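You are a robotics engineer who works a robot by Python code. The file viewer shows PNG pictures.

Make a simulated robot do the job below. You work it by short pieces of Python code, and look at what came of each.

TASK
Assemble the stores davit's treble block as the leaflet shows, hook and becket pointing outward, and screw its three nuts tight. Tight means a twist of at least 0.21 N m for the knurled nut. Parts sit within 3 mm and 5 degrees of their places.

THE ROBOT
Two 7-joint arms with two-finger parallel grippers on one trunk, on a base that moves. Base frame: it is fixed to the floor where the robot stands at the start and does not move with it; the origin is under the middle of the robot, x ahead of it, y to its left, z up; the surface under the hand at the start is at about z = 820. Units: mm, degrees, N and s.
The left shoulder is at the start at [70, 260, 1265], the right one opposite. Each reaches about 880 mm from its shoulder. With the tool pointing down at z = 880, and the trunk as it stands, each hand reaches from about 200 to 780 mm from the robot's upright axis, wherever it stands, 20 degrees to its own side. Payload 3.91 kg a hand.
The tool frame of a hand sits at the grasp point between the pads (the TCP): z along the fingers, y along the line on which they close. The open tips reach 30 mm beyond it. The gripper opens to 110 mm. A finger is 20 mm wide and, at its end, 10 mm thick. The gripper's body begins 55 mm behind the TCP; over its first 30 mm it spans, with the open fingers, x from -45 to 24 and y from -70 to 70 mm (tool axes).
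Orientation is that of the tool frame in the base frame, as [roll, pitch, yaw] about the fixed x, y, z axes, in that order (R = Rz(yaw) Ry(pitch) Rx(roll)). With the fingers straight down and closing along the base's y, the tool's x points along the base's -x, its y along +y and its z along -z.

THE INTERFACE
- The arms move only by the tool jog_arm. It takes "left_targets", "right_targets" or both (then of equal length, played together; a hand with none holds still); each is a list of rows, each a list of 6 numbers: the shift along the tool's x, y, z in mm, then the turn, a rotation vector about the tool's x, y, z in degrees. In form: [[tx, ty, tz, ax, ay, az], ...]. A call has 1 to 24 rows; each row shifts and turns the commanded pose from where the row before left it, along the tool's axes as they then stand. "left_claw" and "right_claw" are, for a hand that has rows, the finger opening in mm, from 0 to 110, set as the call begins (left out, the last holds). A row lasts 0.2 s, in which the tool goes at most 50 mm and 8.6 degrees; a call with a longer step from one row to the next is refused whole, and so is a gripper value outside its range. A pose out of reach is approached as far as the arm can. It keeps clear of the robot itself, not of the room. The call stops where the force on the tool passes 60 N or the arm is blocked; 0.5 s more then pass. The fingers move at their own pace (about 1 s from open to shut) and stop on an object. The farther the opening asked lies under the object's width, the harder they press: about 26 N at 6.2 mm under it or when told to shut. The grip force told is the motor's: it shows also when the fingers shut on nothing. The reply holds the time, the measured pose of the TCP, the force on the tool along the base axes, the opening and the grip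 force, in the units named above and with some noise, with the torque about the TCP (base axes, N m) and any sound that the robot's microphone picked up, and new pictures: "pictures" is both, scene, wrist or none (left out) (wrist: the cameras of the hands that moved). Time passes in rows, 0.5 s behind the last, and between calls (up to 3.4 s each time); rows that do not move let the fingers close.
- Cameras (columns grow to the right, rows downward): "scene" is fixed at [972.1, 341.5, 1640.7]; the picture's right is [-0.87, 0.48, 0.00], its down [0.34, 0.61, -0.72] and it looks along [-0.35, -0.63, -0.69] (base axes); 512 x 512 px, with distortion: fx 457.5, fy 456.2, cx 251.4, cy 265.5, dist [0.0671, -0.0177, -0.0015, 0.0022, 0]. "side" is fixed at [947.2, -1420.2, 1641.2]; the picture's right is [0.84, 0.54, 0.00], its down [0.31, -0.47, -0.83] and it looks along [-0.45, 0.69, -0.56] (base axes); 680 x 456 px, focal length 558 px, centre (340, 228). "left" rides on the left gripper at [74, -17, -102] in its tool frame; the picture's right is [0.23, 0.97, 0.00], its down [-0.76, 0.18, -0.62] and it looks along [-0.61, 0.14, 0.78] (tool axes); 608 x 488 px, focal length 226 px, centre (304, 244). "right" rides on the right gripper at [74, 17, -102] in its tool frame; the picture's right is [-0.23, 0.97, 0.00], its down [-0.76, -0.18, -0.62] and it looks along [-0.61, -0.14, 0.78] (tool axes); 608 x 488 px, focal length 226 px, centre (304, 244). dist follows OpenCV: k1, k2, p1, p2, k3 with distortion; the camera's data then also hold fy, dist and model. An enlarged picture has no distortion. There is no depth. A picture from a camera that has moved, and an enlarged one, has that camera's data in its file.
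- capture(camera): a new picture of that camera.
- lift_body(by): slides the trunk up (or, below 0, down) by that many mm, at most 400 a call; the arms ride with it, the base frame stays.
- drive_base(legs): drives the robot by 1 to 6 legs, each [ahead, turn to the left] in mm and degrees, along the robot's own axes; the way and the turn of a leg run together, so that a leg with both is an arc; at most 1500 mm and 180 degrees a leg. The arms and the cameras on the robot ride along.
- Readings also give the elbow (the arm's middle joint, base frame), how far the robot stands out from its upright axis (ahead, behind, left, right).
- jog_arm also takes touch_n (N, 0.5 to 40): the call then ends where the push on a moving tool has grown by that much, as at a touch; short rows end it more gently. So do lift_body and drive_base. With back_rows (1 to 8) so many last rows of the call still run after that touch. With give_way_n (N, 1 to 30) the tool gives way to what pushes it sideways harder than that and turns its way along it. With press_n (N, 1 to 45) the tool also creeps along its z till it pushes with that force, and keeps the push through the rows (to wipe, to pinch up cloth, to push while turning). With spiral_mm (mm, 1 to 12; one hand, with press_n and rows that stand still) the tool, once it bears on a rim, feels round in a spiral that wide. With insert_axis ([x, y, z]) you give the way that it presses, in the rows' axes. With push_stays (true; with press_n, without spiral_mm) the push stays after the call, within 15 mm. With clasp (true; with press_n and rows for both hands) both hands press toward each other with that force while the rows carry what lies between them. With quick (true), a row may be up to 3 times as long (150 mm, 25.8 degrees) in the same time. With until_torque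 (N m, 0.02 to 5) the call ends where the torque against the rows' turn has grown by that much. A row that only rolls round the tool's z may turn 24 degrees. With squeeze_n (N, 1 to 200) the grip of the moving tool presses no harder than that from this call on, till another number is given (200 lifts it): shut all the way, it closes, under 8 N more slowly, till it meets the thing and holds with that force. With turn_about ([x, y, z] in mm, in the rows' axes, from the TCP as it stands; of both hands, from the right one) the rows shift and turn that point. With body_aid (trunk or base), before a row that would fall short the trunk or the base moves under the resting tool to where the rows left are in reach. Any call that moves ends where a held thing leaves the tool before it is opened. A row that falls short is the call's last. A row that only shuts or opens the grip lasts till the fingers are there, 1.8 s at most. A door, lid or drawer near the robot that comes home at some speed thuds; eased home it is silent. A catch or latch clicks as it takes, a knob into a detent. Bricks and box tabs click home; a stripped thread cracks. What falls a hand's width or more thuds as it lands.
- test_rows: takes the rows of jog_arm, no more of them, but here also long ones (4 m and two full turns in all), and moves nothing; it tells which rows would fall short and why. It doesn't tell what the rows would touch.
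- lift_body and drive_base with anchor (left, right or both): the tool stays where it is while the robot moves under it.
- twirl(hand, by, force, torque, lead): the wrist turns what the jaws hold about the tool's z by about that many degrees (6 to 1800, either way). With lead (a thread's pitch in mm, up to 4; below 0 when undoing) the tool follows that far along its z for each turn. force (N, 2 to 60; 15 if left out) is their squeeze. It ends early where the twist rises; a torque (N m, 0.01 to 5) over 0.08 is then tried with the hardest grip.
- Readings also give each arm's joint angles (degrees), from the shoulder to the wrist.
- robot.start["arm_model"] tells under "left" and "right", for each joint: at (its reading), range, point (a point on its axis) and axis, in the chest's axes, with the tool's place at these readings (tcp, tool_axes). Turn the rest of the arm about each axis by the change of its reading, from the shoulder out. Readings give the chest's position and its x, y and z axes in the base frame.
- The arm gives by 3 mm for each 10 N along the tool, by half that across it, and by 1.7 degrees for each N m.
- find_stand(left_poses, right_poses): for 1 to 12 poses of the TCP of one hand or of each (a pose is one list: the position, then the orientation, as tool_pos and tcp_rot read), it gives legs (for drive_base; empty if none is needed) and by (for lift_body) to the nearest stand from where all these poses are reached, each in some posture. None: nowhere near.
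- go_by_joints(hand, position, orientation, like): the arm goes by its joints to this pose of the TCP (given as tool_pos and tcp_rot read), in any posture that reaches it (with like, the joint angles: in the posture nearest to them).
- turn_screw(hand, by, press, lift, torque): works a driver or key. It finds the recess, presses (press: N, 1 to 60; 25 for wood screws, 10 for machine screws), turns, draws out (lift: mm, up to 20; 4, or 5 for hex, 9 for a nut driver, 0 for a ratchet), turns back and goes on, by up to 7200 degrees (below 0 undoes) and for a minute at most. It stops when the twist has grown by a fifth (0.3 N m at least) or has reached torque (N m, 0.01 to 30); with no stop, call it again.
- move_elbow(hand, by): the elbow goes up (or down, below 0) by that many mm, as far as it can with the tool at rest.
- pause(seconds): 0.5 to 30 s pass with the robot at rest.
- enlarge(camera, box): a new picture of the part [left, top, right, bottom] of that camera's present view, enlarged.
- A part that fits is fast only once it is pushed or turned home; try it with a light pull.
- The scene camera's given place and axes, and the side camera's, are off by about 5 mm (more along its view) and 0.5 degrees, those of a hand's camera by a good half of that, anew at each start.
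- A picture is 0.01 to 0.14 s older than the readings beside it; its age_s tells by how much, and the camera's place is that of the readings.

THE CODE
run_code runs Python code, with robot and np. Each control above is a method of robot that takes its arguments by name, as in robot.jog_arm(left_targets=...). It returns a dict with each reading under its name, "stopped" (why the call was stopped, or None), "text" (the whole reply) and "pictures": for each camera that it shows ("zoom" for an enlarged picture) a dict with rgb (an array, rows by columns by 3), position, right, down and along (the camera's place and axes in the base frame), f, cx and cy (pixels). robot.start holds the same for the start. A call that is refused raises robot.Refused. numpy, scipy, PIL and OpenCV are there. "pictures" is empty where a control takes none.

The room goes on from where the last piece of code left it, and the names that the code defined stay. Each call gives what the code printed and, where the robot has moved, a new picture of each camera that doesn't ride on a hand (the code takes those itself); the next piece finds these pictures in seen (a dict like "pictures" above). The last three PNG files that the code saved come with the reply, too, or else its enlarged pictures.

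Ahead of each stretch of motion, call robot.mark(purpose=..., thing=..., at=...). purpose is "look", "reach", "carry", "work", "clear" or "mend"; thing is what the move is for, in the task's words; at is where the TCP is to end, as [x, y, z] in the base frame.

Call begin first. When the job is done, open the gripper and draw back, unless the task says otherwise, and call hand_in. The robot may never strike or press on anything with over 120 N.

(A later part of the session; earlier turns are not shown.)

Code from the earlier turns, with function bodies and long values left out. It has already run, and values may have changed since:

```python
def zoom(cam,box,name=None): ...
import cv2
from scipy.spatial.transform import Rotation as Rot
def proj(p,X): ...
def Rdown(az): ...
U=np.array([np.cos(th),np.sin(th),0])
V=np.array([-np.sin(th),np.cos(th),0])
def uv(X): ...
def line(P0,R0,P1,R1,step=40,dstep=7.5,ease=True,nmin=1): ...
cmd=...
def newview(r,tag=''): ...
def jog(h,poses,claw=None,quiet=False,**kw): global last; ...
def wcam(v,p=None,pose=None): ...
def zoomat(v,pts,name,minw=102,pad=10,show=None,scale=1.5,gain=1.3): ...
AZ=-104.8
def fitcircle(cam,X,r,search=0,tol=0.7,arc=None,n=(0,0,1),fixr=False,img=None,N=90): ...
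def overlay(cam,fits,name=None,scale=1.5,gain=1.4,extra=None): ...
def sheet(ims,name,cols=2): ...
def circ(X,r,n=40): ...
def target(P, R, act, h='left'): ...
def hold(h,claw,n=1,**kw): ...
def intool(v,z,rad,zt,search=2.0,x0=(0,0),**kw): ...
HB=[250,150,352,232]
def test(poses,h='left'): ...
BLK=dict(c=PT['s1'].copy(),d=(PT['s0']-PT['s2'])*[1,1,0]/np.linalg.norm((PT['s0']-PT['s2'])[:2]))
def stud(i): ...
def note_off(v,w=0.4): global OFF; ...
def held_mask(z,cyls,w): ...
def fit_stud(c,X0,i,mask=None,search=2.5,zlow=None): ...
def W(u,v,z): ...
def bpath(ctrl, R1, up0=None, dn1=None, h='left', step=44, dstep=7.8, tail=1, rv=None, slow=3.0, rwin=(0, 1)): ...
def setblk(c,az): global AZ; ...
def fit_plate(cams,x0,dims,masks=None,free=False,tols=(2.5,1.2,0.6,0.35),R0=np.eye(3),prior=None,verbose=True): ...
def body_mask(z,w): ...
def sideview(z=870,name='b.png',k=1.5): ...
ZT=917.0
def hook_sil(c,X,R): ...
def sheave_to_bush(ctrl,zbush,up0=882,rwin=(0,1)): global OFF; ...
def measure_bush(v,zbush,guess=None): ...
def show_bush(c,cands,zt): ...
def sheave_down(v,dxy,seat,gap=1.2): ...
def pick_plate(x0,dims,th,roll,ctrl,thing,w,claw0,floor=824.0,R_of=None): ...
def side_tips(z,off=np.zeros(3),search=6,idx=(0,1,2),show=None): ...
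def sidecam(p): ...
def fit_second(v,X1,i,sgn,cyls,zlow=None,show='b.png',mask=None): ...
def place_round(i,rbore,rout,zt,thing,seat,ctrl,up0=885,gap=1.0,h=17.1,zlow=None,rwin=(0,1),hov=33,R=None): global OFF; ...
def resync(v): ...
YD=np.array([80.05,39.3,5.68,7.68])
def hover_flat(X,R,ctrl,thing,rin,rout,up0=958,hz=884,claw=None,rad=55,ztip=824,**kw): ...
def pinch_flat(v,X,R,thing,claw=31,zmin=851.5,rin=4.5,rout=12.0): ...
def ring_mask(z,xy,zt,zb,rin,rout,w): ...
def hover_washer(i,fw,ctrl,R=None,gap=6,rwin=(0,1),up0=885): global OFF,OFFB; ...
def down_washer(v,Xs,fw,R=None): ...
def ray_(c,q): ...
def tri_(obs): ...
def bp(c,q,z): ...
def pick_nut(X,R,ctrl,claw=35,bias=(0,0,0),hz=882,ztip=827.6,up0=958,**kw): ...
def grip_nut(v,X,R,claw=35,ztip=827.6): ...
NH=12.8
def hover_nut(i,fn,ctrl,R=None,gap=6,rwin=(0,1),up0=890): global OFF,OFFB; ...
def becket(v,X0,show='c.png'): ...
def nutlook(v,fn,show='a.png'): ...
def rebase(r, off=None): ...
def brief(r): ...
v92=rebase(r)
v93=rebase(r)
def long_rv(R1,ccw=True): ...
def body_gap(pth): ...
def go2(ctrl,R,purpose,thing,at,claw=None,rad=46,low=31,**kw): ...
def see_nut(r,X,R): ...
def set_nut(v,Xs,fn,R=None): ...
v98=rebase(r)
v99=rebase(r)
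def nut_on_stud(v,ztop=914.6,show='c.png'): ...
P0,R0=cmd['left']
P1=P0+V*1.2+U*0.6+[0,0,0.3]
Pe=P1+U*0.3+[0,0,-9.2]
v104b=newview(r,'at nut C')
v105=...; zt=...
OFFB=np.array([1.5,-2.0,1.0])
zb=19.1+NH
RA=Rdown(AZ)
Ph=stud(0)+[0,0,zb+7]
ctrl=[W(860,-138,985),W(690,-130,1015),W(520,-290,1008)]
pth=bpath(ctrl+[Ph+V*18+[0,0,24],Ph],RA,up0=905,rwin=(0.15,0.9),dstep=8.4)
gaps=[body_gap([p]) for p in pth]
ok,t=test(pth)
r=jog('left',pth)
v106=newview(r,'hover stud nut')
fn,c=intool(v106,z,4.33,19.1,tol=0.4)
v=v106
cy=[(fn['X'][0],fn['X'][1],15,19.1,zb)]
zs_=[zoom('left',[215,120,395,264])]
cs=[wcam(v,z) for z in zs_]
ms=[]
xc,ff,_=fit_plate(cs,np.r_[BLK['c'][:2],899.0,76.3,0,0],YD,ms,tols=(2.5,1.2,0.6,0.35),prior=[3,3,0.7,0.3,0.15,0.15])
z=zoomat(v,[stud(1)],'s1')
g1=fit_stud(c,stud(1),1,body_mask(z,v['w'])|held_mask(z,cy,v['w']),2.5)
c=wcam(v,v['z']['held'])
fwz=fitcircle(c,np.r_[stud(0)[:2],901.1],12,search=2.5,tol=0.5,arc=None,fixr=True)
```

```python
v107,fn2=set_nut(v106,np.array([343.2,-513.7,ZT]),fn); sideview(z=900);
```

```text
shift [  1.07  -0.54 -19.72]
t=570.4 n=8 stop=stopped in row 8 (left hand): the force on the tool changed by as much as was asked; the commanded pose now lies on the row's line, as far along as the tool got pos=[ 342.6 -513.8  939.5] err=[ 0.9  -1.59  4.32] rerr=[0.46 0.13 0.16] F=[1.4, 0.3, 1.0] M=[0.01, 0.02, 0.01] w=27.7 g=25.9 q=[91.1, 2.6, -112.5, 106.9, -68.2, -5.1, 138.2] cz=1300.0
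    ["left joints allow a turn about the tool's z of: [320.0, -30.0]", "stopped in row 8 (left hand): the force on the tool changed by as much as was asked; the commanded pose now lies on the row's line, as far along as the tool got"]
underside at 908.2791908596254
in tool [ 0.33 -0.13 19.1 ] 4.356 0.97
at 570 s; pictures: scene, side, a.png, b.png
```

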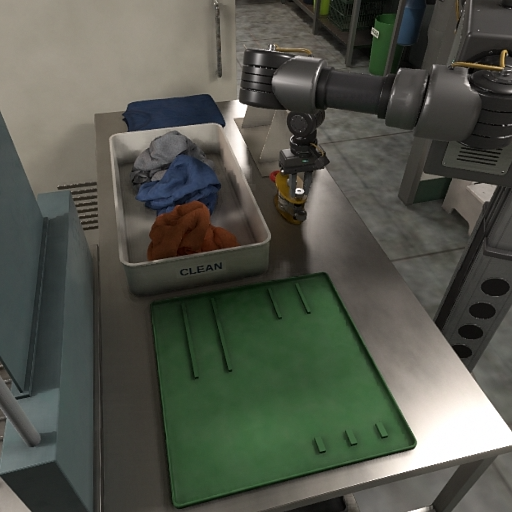

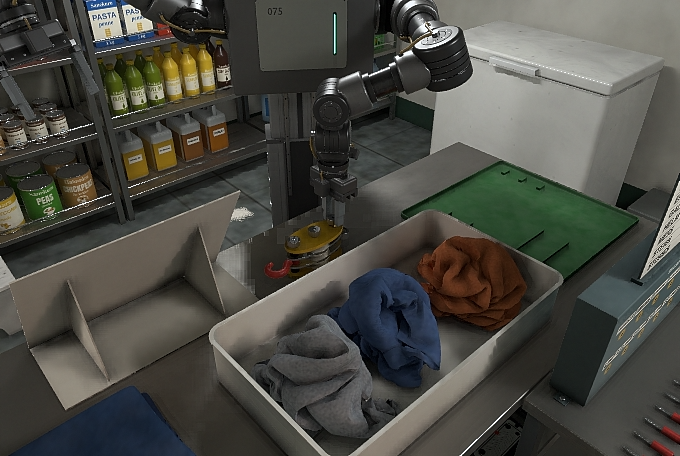

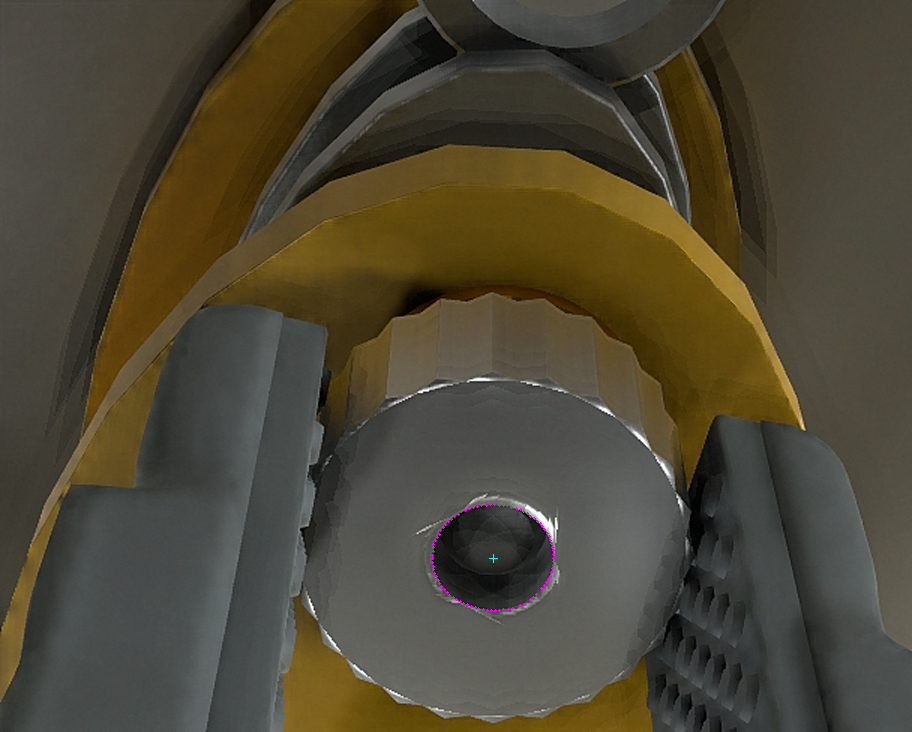

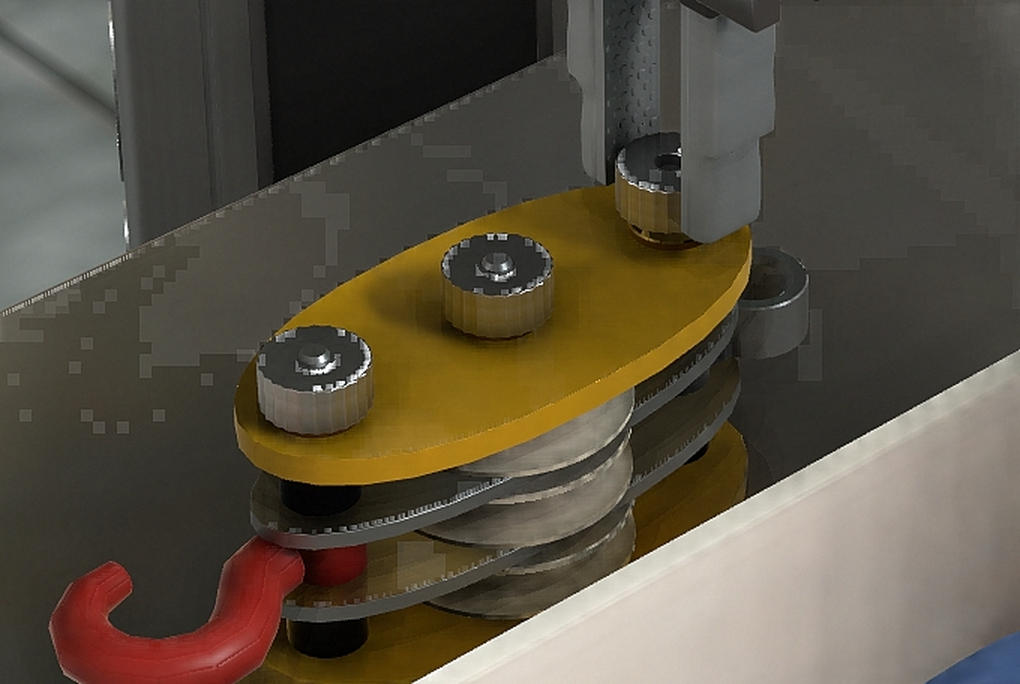

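```python
OFFB=np.array([1.2,-1.5,2.0])
robot.mark(purpose='work',thing='knurled nut',at=[343.0,-513.7,933.5])
r=robot.twirl(hand='left',by=1800,lead=1.25,torque=0.3,force=15); last=r
brief(r); print(r['stopped'])
v108=rebase(r); print(v108['pose'][0]); z=zoom('left',HB); v108['z']['held']=z; overlay(wcam(v108,z),[],'a.png',1.5,1.6); zsv=sideview(z=900)
def protrusion(v,z,X):
    c=wcam(v,z); g=fitcircle(c,np.r_[X[:2],ZT],2.97,search=3,tol=0.3); f2=fitcircle(c,np.r_[g['X'][:2],914.8],14.15,search=2,tol=0.8,N=180)
    o=c['position']; h=(g['X']-o)[:2]; e=(f2['X']-o)[:2]; zn=o[2]+(914.8-o[2])*(h@h)/(e@h)
    print('tip',g['X'],round(g['r'],2),round(g['frac'],2),'nut',round(f2['r'],2),round(f2['frac'],2),'stud stands out by',round(ZT-zn,2)); return overlay(c,[g,f2],None,1,1.6)
ims=[protrusion(v106,v106['z']['s1'],stud(1)),protrusion(v93,v93['z']['held'],stud(1)),protrusion(v92,v92['z']['held'],stud(1)),protrusion(v98,v98['z']['held'],stud(2)),protrusion(v99,v99['z']['held'],stud(2)),protrusion(v108,v108['z']['held'],stud(0))]
sheet(ims,'c.png',cols=3)
```

```text
time_s: 631.2
left_tool_pos: [342.9, -513.7, 933.9]
left_tcp_rot: [179.9, -0.7, 136.4]
left_wrist_force: [0.6, -0.5, -0.3]
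left_mean force: [0.04, -0.01, -0.43]
left_moment: [-0.02, -0.03, -0.02]
left_gripper_width: 43.8
left_finger_force: 0.1
left_joint angles: [87.8, 3.6, -108.8, 105.5, -72.3, -6.4, -163.6]
left_elbow: [528.9, -395.5, 1277.9]
fingers rolled: 1200.0
strokes: 7
None
[ 343.14 -514.08  934.85]
tip [ 328.98 -571.36  917.  ] 2.95 0.9 nut 14.14 0.52 stud stands out by 1.83
tip [ 326.82 -570.9   917.  ] 3.07 0.42 nut 14.15 0.41 stud stands out by 1.18
tip [ 328.67 -571.39  917.  ] 3.0 0.94 nut 14.43 0.53 stud stands out by -0.05
tip [ 315.03 -629.86  917.  ] 3.03 0.92 nut 14.28 0.72 stud stands out by 1.47
tip [ 314.65 -629.57  917.  ] 3.01 0.83 nut 14.15 0.5 stud stands out by 2.22
tip [ 343.38 -513.9   917.  ] 2.98 0.97 nut 14.2 0.52 stud stands out by 1.29
at 631 s; pictures: scene, side, a.png, b.png, c.png
```

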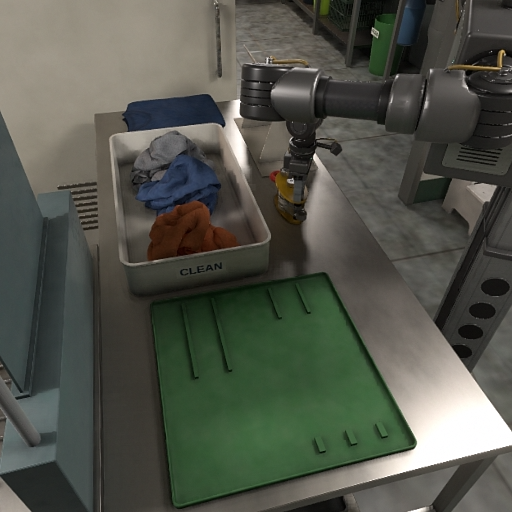

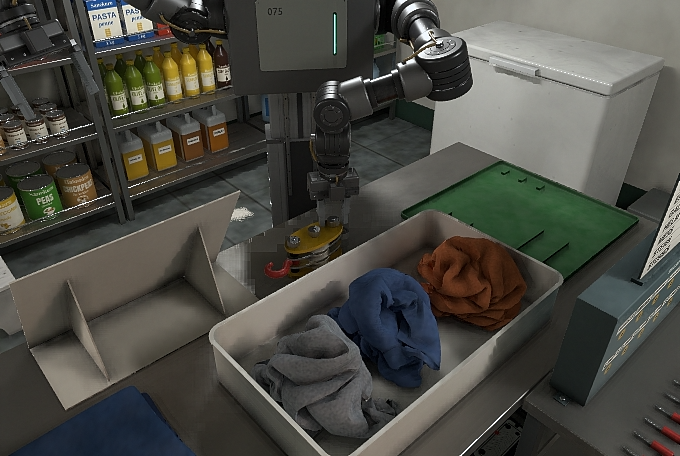

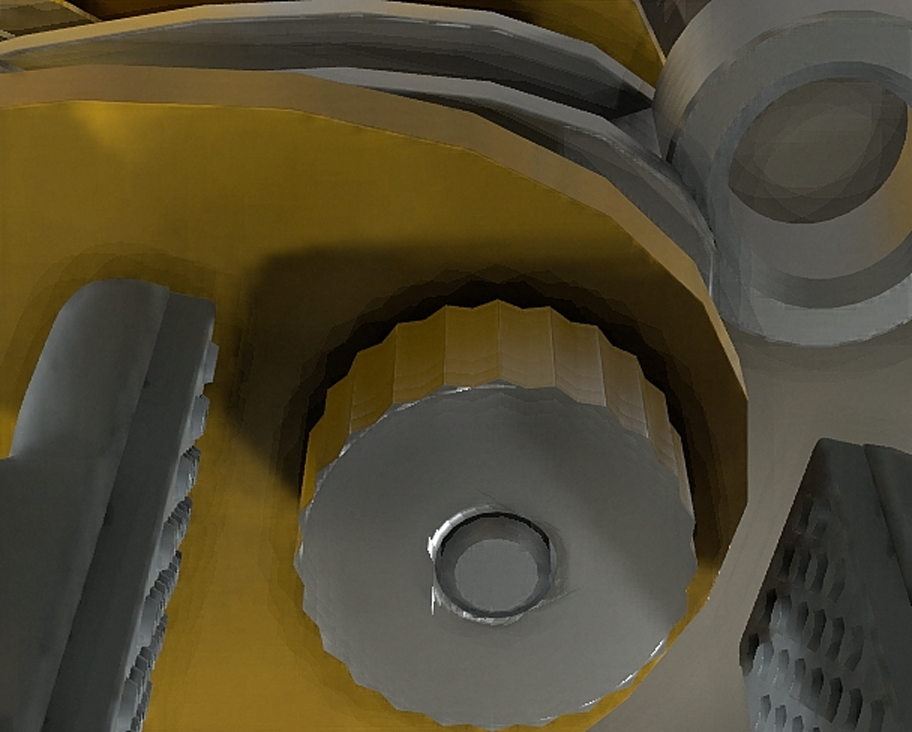

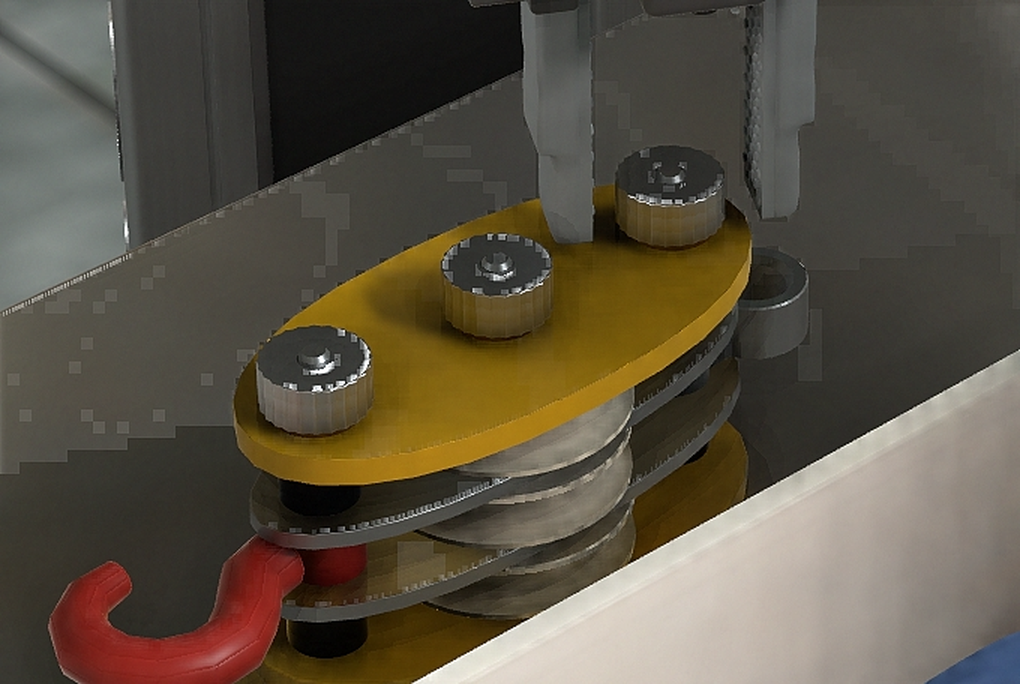

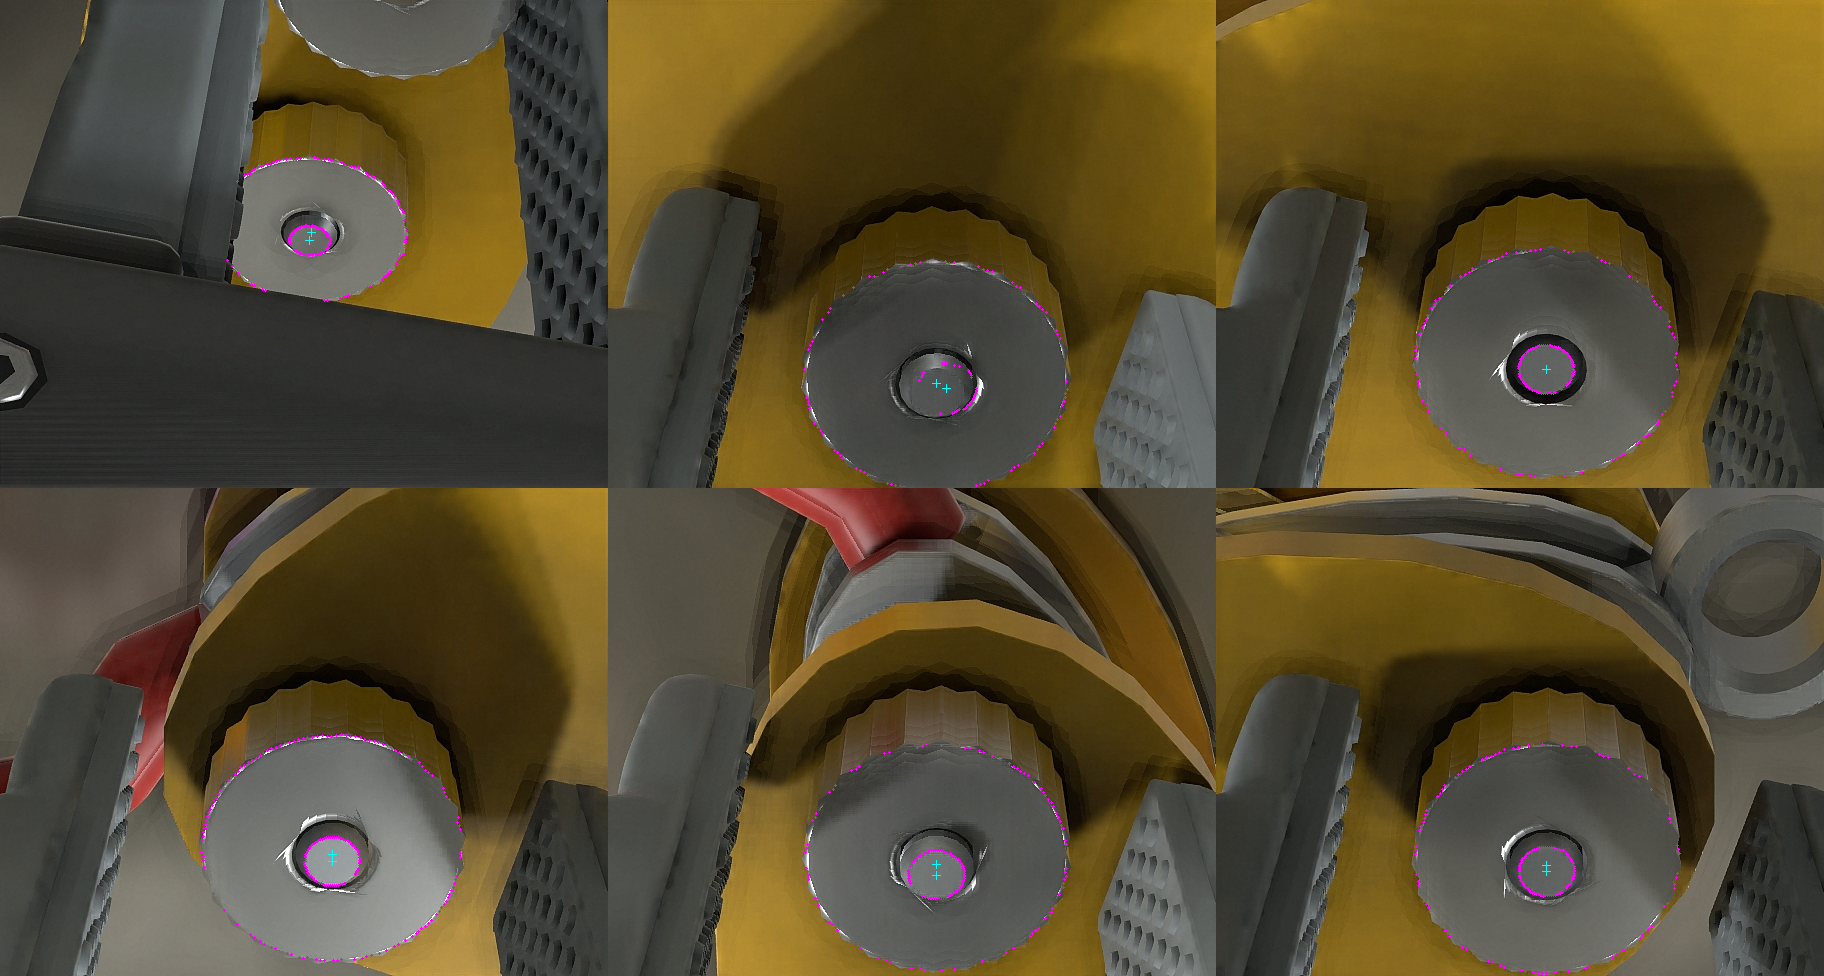

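```python
r=robot.jog_arm(left_targets=[[0,0,0,0,0,-12]]+[[0,0,0,0,0,-24]]*12+[[0,0,0,0,0,-14]],left_claw=36); last=r; brief(r)
v109=rebase(r); f2,g=nut_on_stud(v109,ztop=915.7,show='a.png'); P,R=v109['pose']; print('in tool',R.T@(g['X']-P),'tilt',np.degrees(np.cross([0,0,-1],R[:,2])))
becket(v109,g['X'],show='b.png')
```

```text
time_s: 634.4
left_tool_pos: [342.3, -511.3, 933.5]
left_tcp_rot: [-179.4, -0.4, 90.7]
left_wrist_force: [0.3, 0.3, 0.4]
left_moment: [0.0, 0.03, 0.02]
left_gripper_width: 35.8
left_finger_force: 0.1
left_joint angles: [88.8, 3.4, -110.2, 106.1, -70.6, -6.1, 151.2]
left_elbow: [527.4, -395.3, 1281.6]
left joints allow a turn about the tool's z of: [330.0, -20.0]
nut [ 342.5  -513.39  915.7 ] 14.03 0.47 tip [ 342.51 -513.25  917.  ] 2.99 0.84 hand [ 341.54 -512.12  934.42]
in tool [-1.27  1.13 17.4 ] tilt [0.42 0.58 0.  ]
becket ring [ 348.81 -482.18  869.  ] 14.84 0.77 dist 31.7 heading off axis 2.07
at 634 s; pictures: scene, side, a.png, b.png
```

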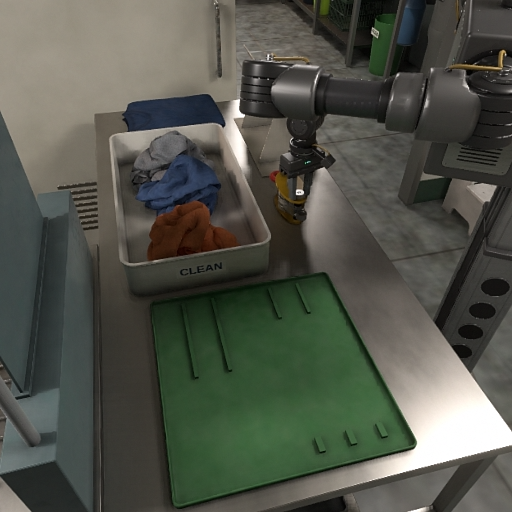

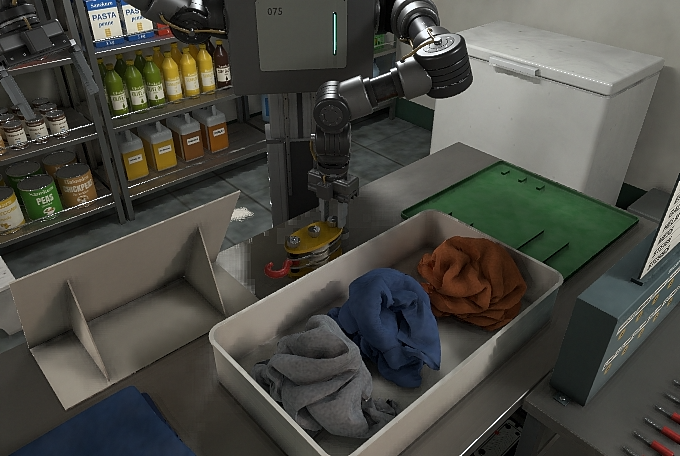

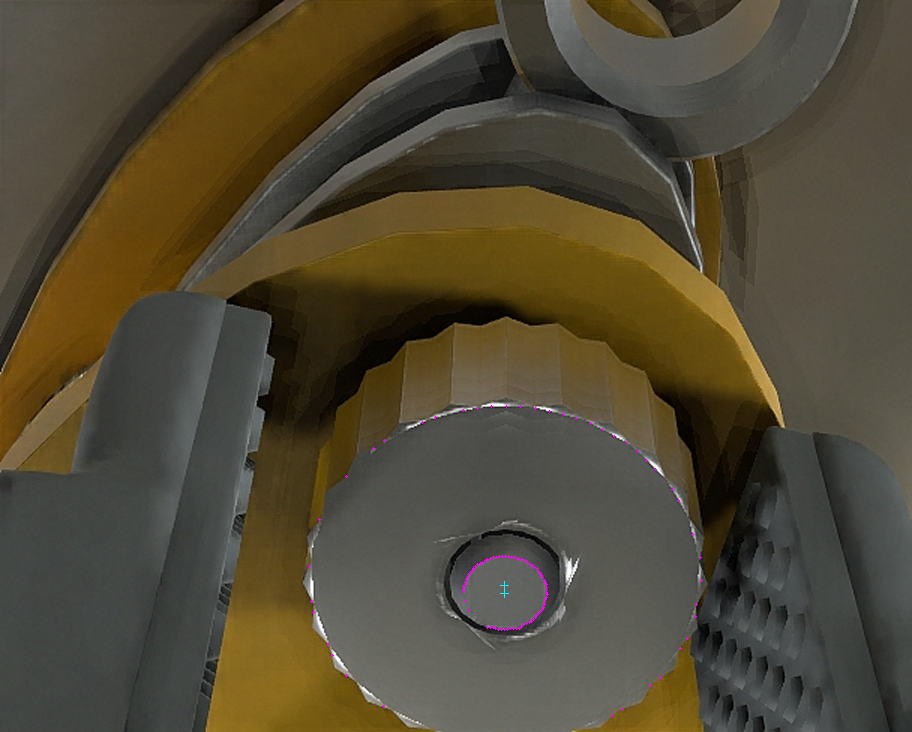

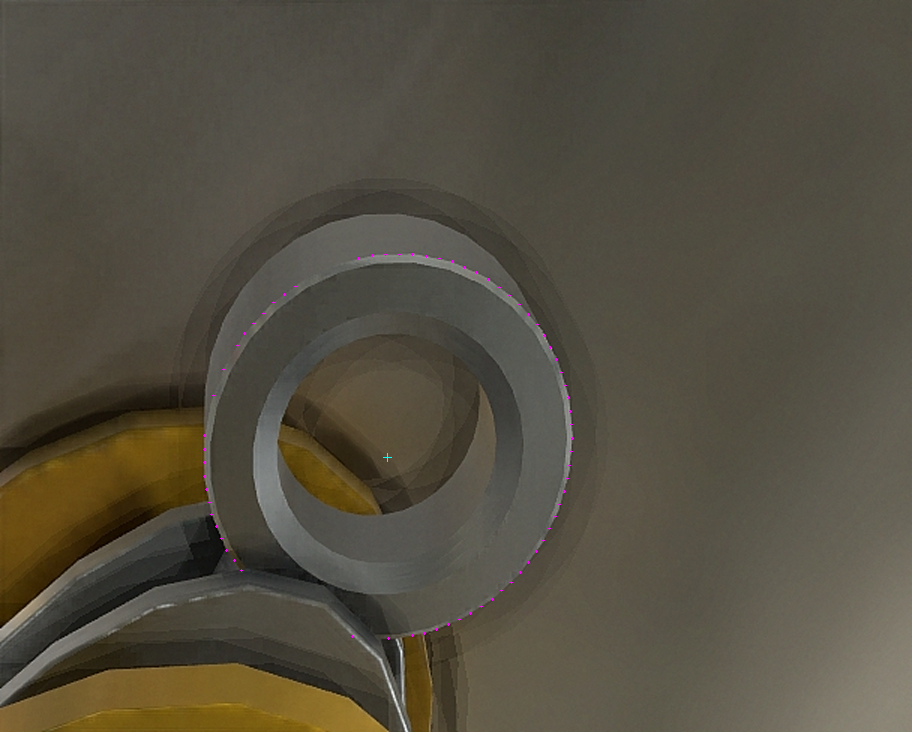

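```python
def level(v): R=v['pose'][1]; return Rdown(np.degrees(np.arctan2(R[1,0],R[0,0]))-180)
Pe,Re=target([*g['X'][:2],933.2],level(v109),v109['pose'])
r=jog('left',line(*cmd['left'],Pe,Re,nmin=1,ease=False)+[(Pe,Re)])
v110=newview(r,'centred'); f2,g=nut_on_stud(v110,ztop=915.7,show=None); P,R=v110['pose']; e=R.T@(g['X']-P); print('in tool',e); assert np.hypot(*e[:2])<1.3
z0=zoom('left',HB)
rows=[[0]*6,[0,0,0,0,0,12]]+[[0,0,0,0,0,24]]*8+[[0,0,0,0,0,14],[0,0,0,0,0,10]]+[[0,0,0,0,0,7]]*12
r=robot.jog_arm(left_targets=rows,left_claw=0,until_torque=0.3); last=r; brief(r)
v111=rebase(r); z1=zoom('left',HB); v111['z']['held']=z1
print('q7 turned',v110['q'][6]-v111['q'][6]); sheet([overlay(wcam(v110,z0),[],None,1,1.6),protrusion(v111,z1,stud(0))],'a.png'); zsv=sideview(z=900)
```

```text
t=635.0 n=2 stop=None pos=[ 344.1 -513.1  932.7] err=[ 2.79 -1.35  1.5 ] rerr=[ 0.2  -0.1   0.07] F=[0.3, -0.1, 0.5] M=[-0.02, 0.0, -0.01] w=35.8 g=0.0 q=[88.7, 3.3, -110.5, 105.9, -70.7, -6.7, 151.1] cz=1300.0
    ["left joints allow a turn about the tool's z of: [330.0, -20.0]"]
nut [ 343.2  -514.47  915.7 ] 14.08 0.49 tip [ 343.21 -514.31  917.  ] 3.0 0.86 hand [ 344.11 -514.08  933.61]
in tool [-0.28 -0.92 16.61]
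time_s: 641.3
left_tool_pos: [344.1, -513.2, 932.4]
left_tcp_rot: [179.9, 0.1, 139.0]
left_wrist_force: [1.6, -0.1, 0.2]
left_moment: [-0.04, -0.02, 0.26]
left_gripper_width: 26.8
left_finger_force: 26.0
left_joint angles: [101.2, -4.2, -129.8, 108.0, -48.3, -0.9, -154.5]
left_elbow: [493.7, -416.3, 1357.7]
left joints allow a turn about the tool's z of: [20.0, -330.0]
q7 turned 305.6
tip [ 344.68 -514.45  917.  ] 3.0 0.9 nut 14.28 0.38 stud stands out by 2.18
at 641 s; pictures: scene, side, a.png, b.png
```

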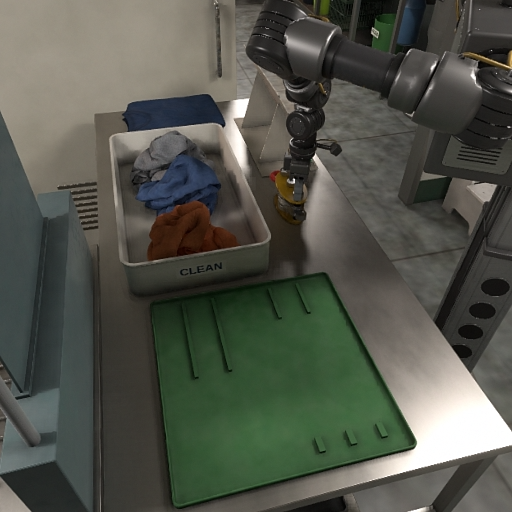

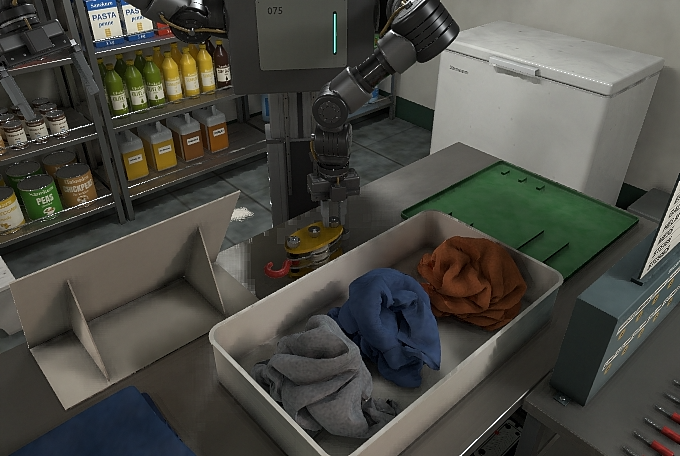

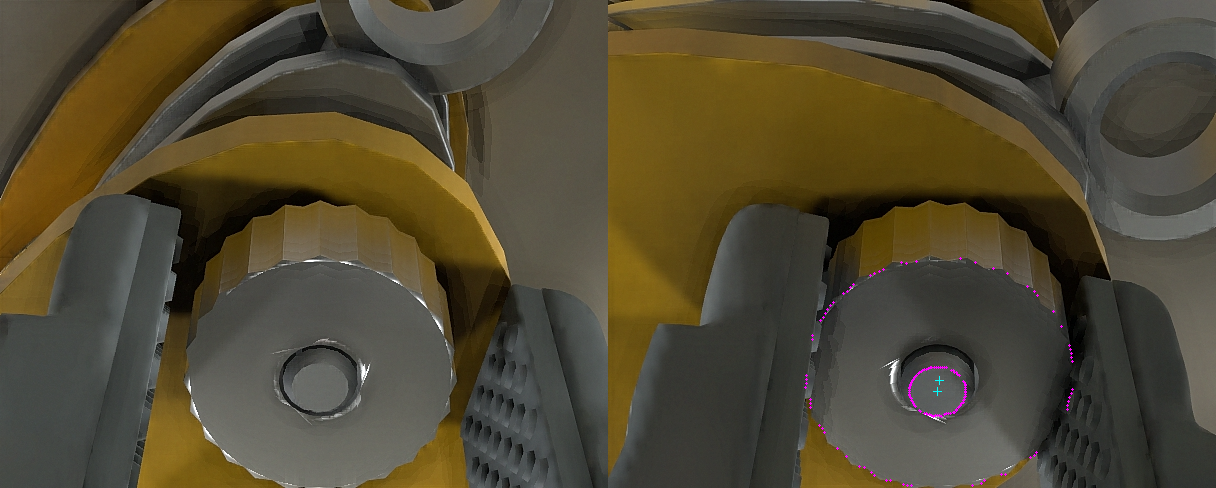

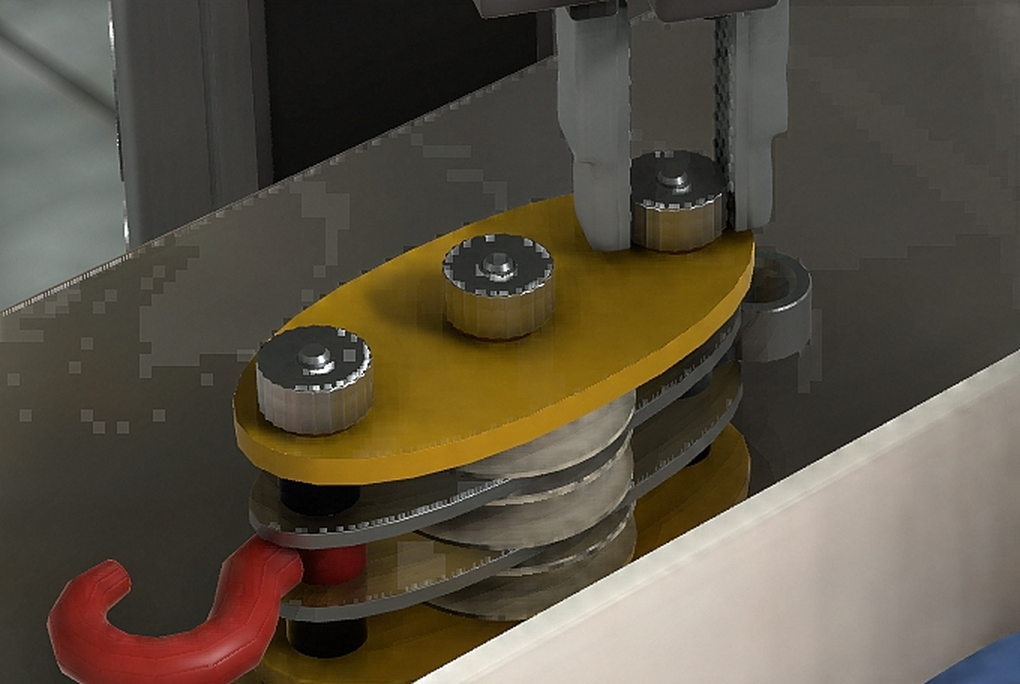

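```python
r=robot.jog_arm(left_targets=[[0,0,0,0,0,3.5]]*4,until_torque=0.12); last=r; brief(r)
v112=rebase(r); z1=zoom('left',HB); v112['z']['held']=z1
print('turned',np.degrees(Rot.from_matrix(v111['pose'][1].T@v112['pose'][1]).as_rotvec())); sheet([overlay(wcam(v111,v111['z']['held']),[],None,1,1.6),protrusion(v112,z1,stud(0))],'a.png'); zsv=sideview(z=900)
```

```text
time_s: 642.4
left_tool_pos: [344.0, -513.1, 932.3]
left_tcp_rot: [180.0, 0.1, 125.0]
left_wrist_force: [2.5, -1.3, 0.1]
left_moment: [0.0, -0.01, 0.25]
left_gripper_width: 26.8
left_finger_force: 25.9
left_joint angles: [102.1, -4.9, -131.1, 108.2, -46.7, -0.6, -168.0]
left_elbow: [485.8, -419.1, 1361.0]
left joints allow a turn about the tool's z of: [10.0, -350.0]
turned [ 0.09 -0.04 14.03]
tip [ 342.57 -512.67  917.  ] 2.97 0.51 nut 14.19 0.4 stud stands out by -0.72
at 642 s; pictures: scene, side, a.png, b.png
```

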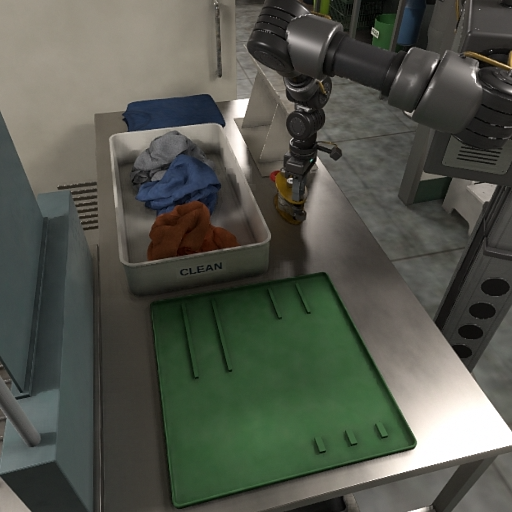

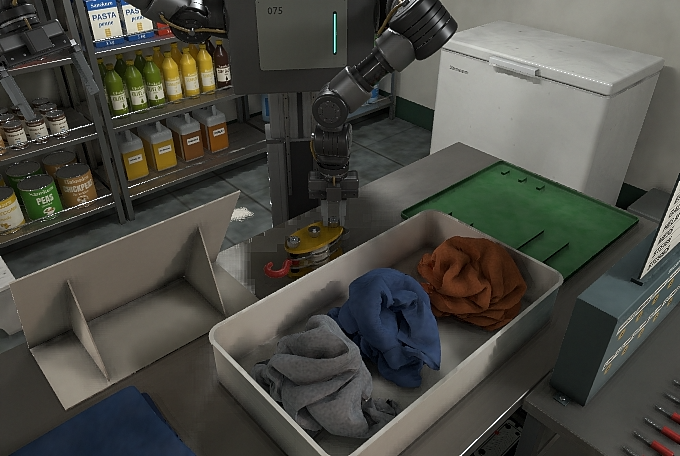

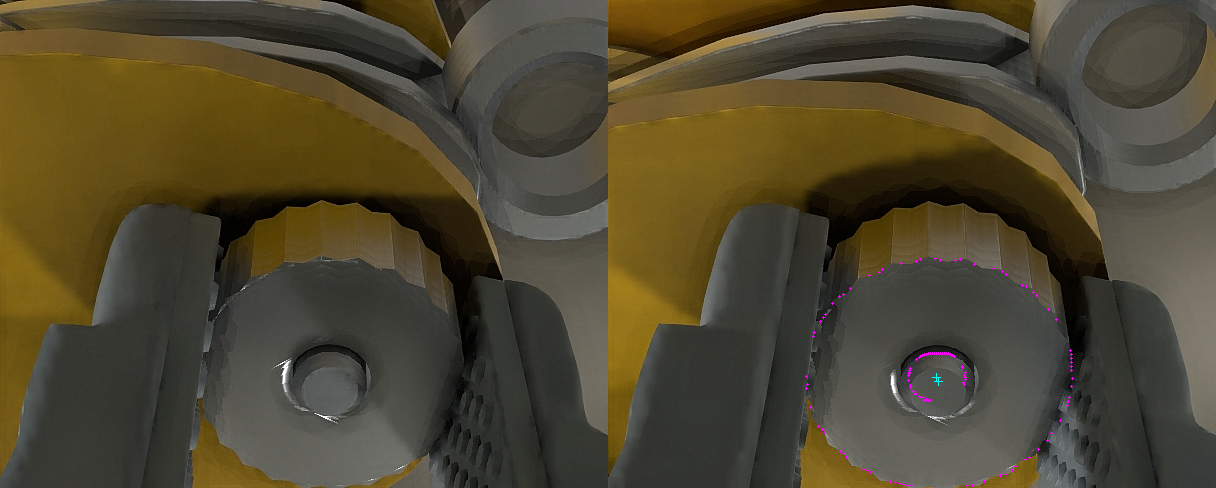

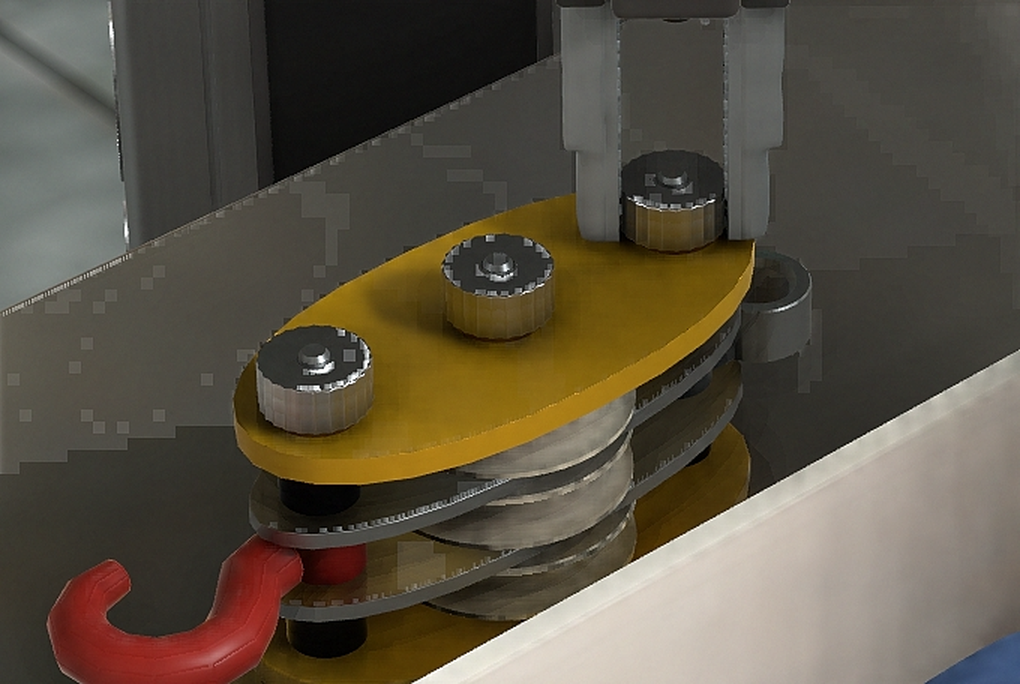

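```python
r=robot.jog_arm(left_targets=[[0]*6,[0,0,0,0,0,-12]]+[[0,0,0,0,0,-24]]*4+[[0,0,0,0,0,-12]],left_claw=35); last=r; brief(r)
v113=rebase(r); f2,g=nut_on_stud(v113,ztop=914.7,show=None); P,R=v113['pose']; e=R.T@(f2['X']-P); print('in tool',e); assert np.hypot(*e[:2])<1.6
z0=zoom('left',HB)
r=robot.jog_arm(left_targets=[[0]*6]+[[0,0,0,0,0,4.5]]*22,left_claw=0,until_torque=0.33); last=r; brief(r)
v114=rebase(r); z1=zoom('left',HB); v114['z']['held']=z1
print('turned',np.degrees(Rot.from_matrix(v113['pose'][1].T@v114['pose'][1]).as_rotvec())); sheet([overlay(wcam(v113,z0),[],None,1,1.6),protrusion(v114,z1,stud(0))],'a.png'); zsv=sideview(z=900)
```

```text
time_s: 644.5
left_tool_pos: [343.1, -513.7, 932.8]
left_tcp_rot: [-179.8, 0.2, -115.4]
left_wrist_force: [0.4, -0.8, 0.5]
left_moment: [0.02, 0.01, -0.01]
left_gripper_width: 34.9
left_finger_force: 0.2
left_joint angles: [94.0, 0.8, -117.9, 106.8, -62.4, -4.0, -52.8]
left_elbow: [516.4, -405.0, 1310.1]
left joints allow a turn about the tool's z of: [130.0, -230.0]
nut [ 344.17 -513.59  914.7 ] 14.22 0.4 tip [ 344.06 -513.42  917.  ] 2.98 0.94 hand [ 343.8  -514.57  933.2 ]
in tool [-0.98  0.16 18.5 ]
time_s: 648.4
left_tool_pos: [342.8, -514.7, 932.5]
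left_tcp_rot: [180.0, 0.2, -148.8]
left_wrist_force: [0.1, 1.3, 0.5]
left_moment: [0.04, -0.05, -0.25]
left_gripper_width: 26.8
left_finger_force: 25.6
left_joint angles: [96.4, -0.5, -121.6, 107.3, -58.1, -2.8, -85.0]
left_elbow: [510.4, -407.2, 1325.7]
left joints allow a turn about the tool's z of: [90.0, -260.0]
stopped in row 10 (left hand): the torque grew by the amount asked; the commanded pose is now the measured one
turned [-0.1   0.05 33.39]
tip [ 344.46 -514.43  917.  ] 2.98 0.97 nut 14.05 0.38 stud stands out by 2.28
at 648 s; pictures: scene, side, a.png, b.png
```

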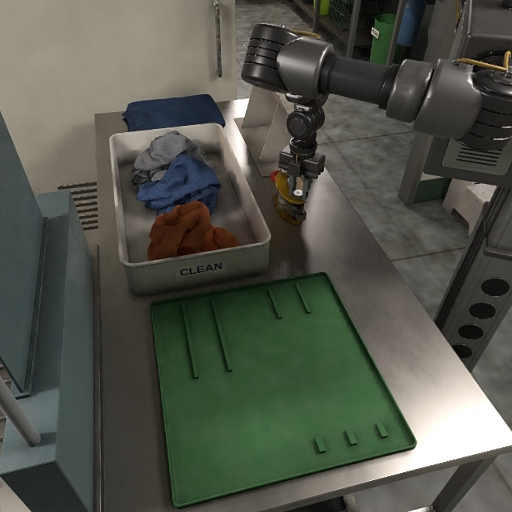

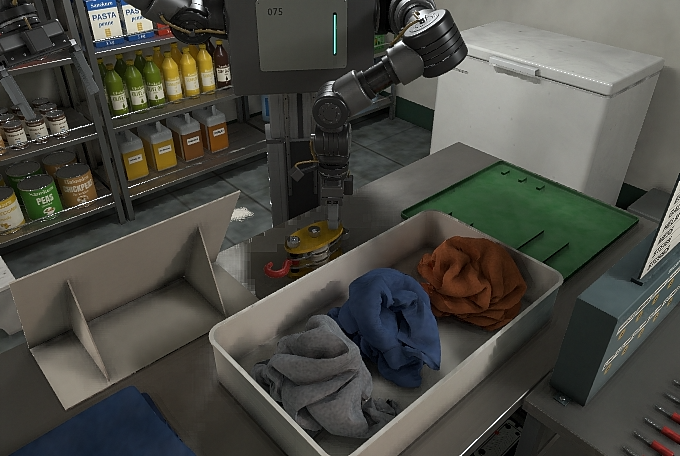

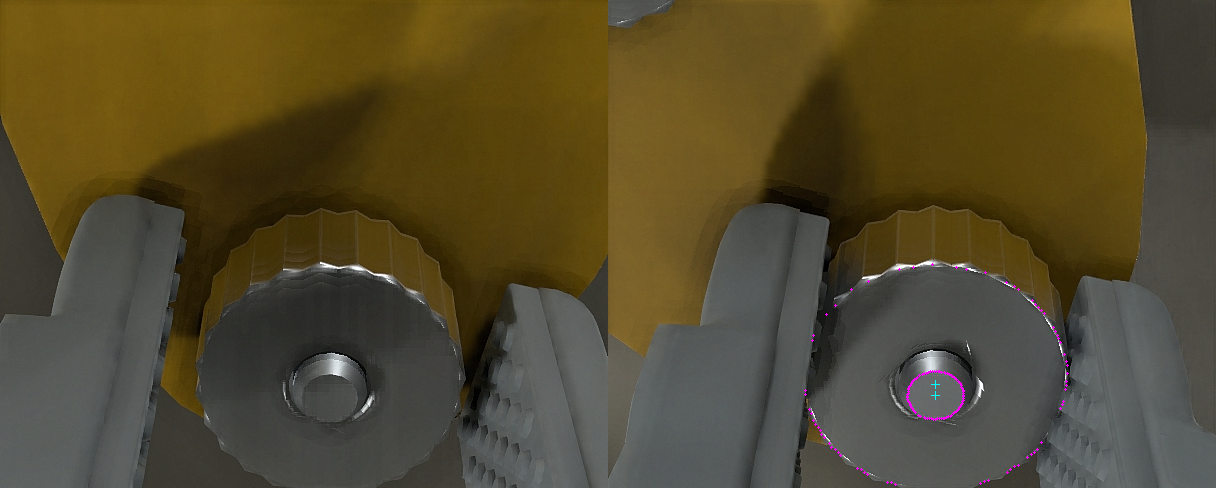

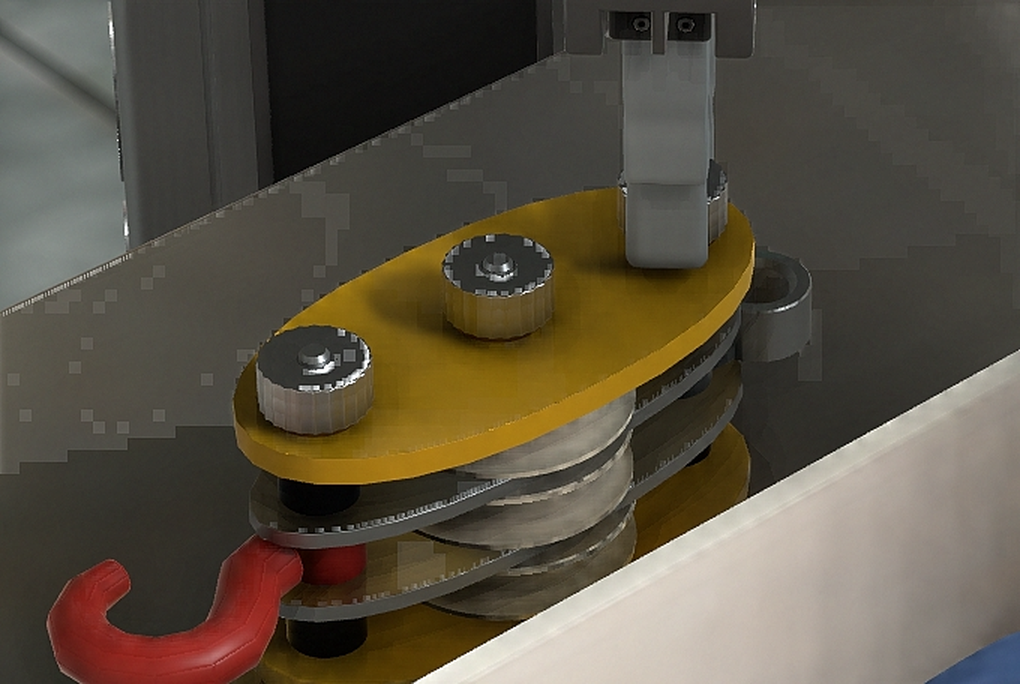

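```python
robot.mark(purpose='reach',thing='knurled nut',at=[329.5,-572.2,933.0])
s0=np.array([344.4,-514.3]); s2=np.array([314.85,-630.2]); setblk((s0+s2)/2,np.degrees(np.arctan2(*(s0-s2)[::-1]))); print(BLK,AZ)
Rm=Rdown(AZ+180); Pe,Re=target([*stud(1)[:2],933.3],Rm,v114['pose']); P0,R0=cmd['left']
rot=line(P0,R0,P0+[0,0,1],Re,dstep=8.4,ease=False)
sl=[(P0+[0,0,1]+(Pe-P0-[0,0,1])*s+[0,0,1.5*np.sin(np.pi*s)],Re) for s in (0.12,0.4,0.72,0.93,1.0)]
pth=[(P0,R0),(P0,R0)]+rot[1:]+sl; print(test(pth))
r=jog('left',pth,claw=42)
v115=newview(r,'at middle nut'); f2,g=nut_on_stud(v115,ztop=915.1,show='a.png'); P,R=v115['pose']; e=R.T@(f2['X']-P); print('in tool',e)
z=zoomat(v115,[stud(0)],'s0'); z2=zoomat(v115,[stud(2)],'s2')
sheet([protrusion(v115,zoom('left',HB),stud(1)),protrusion(v115,z2,stud(2))],'c.png'); zsv=sideview(z=900)
```

```text
{'c': array([ 329.62, -572.25,  917.  ]), 'd': array([0.25, 0.97, 0.  ])} -104.30346305101698
(True, 'every row is in reach')
t=651.4 n=12 stop=None pos=[ 330.  -573.4  933.2] err=[ 1.57 -2.65  1.9 ] rerr=[0.34 0.12 0.2 ] F=[0.2, 0.3, -0.6] M=[-0.03, 0.0, 0.01] w=42.2 g=0.0 q=[92.6, -5.3, -116.5, 92.5, -63.3, 1.7, -47.8] cz=1301.7
    ["left joints allow a turn about the tool's z of: [140.0, -220.0]"]
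nut [ 328.98 -572.36  915.1 ] 14.24 0.4 tip [ 329.   -572.32  917.  ] 2.99 0.83 hand [ 330.58 -573.    933.67]
in tool [-0.13  1.67 18.57]
tip [ 329.4  -574.22  917.  ] 2.89 0.48 nut 14.32 0.41 stud stands out by -1.16
tip [ 315.33 -632.49  917.  ] 3.04 0.4 nut 14.15 0.37 stud stands out by -9.31
at 651 s; pictures: scene, side, a.png, c.png, b.png
```

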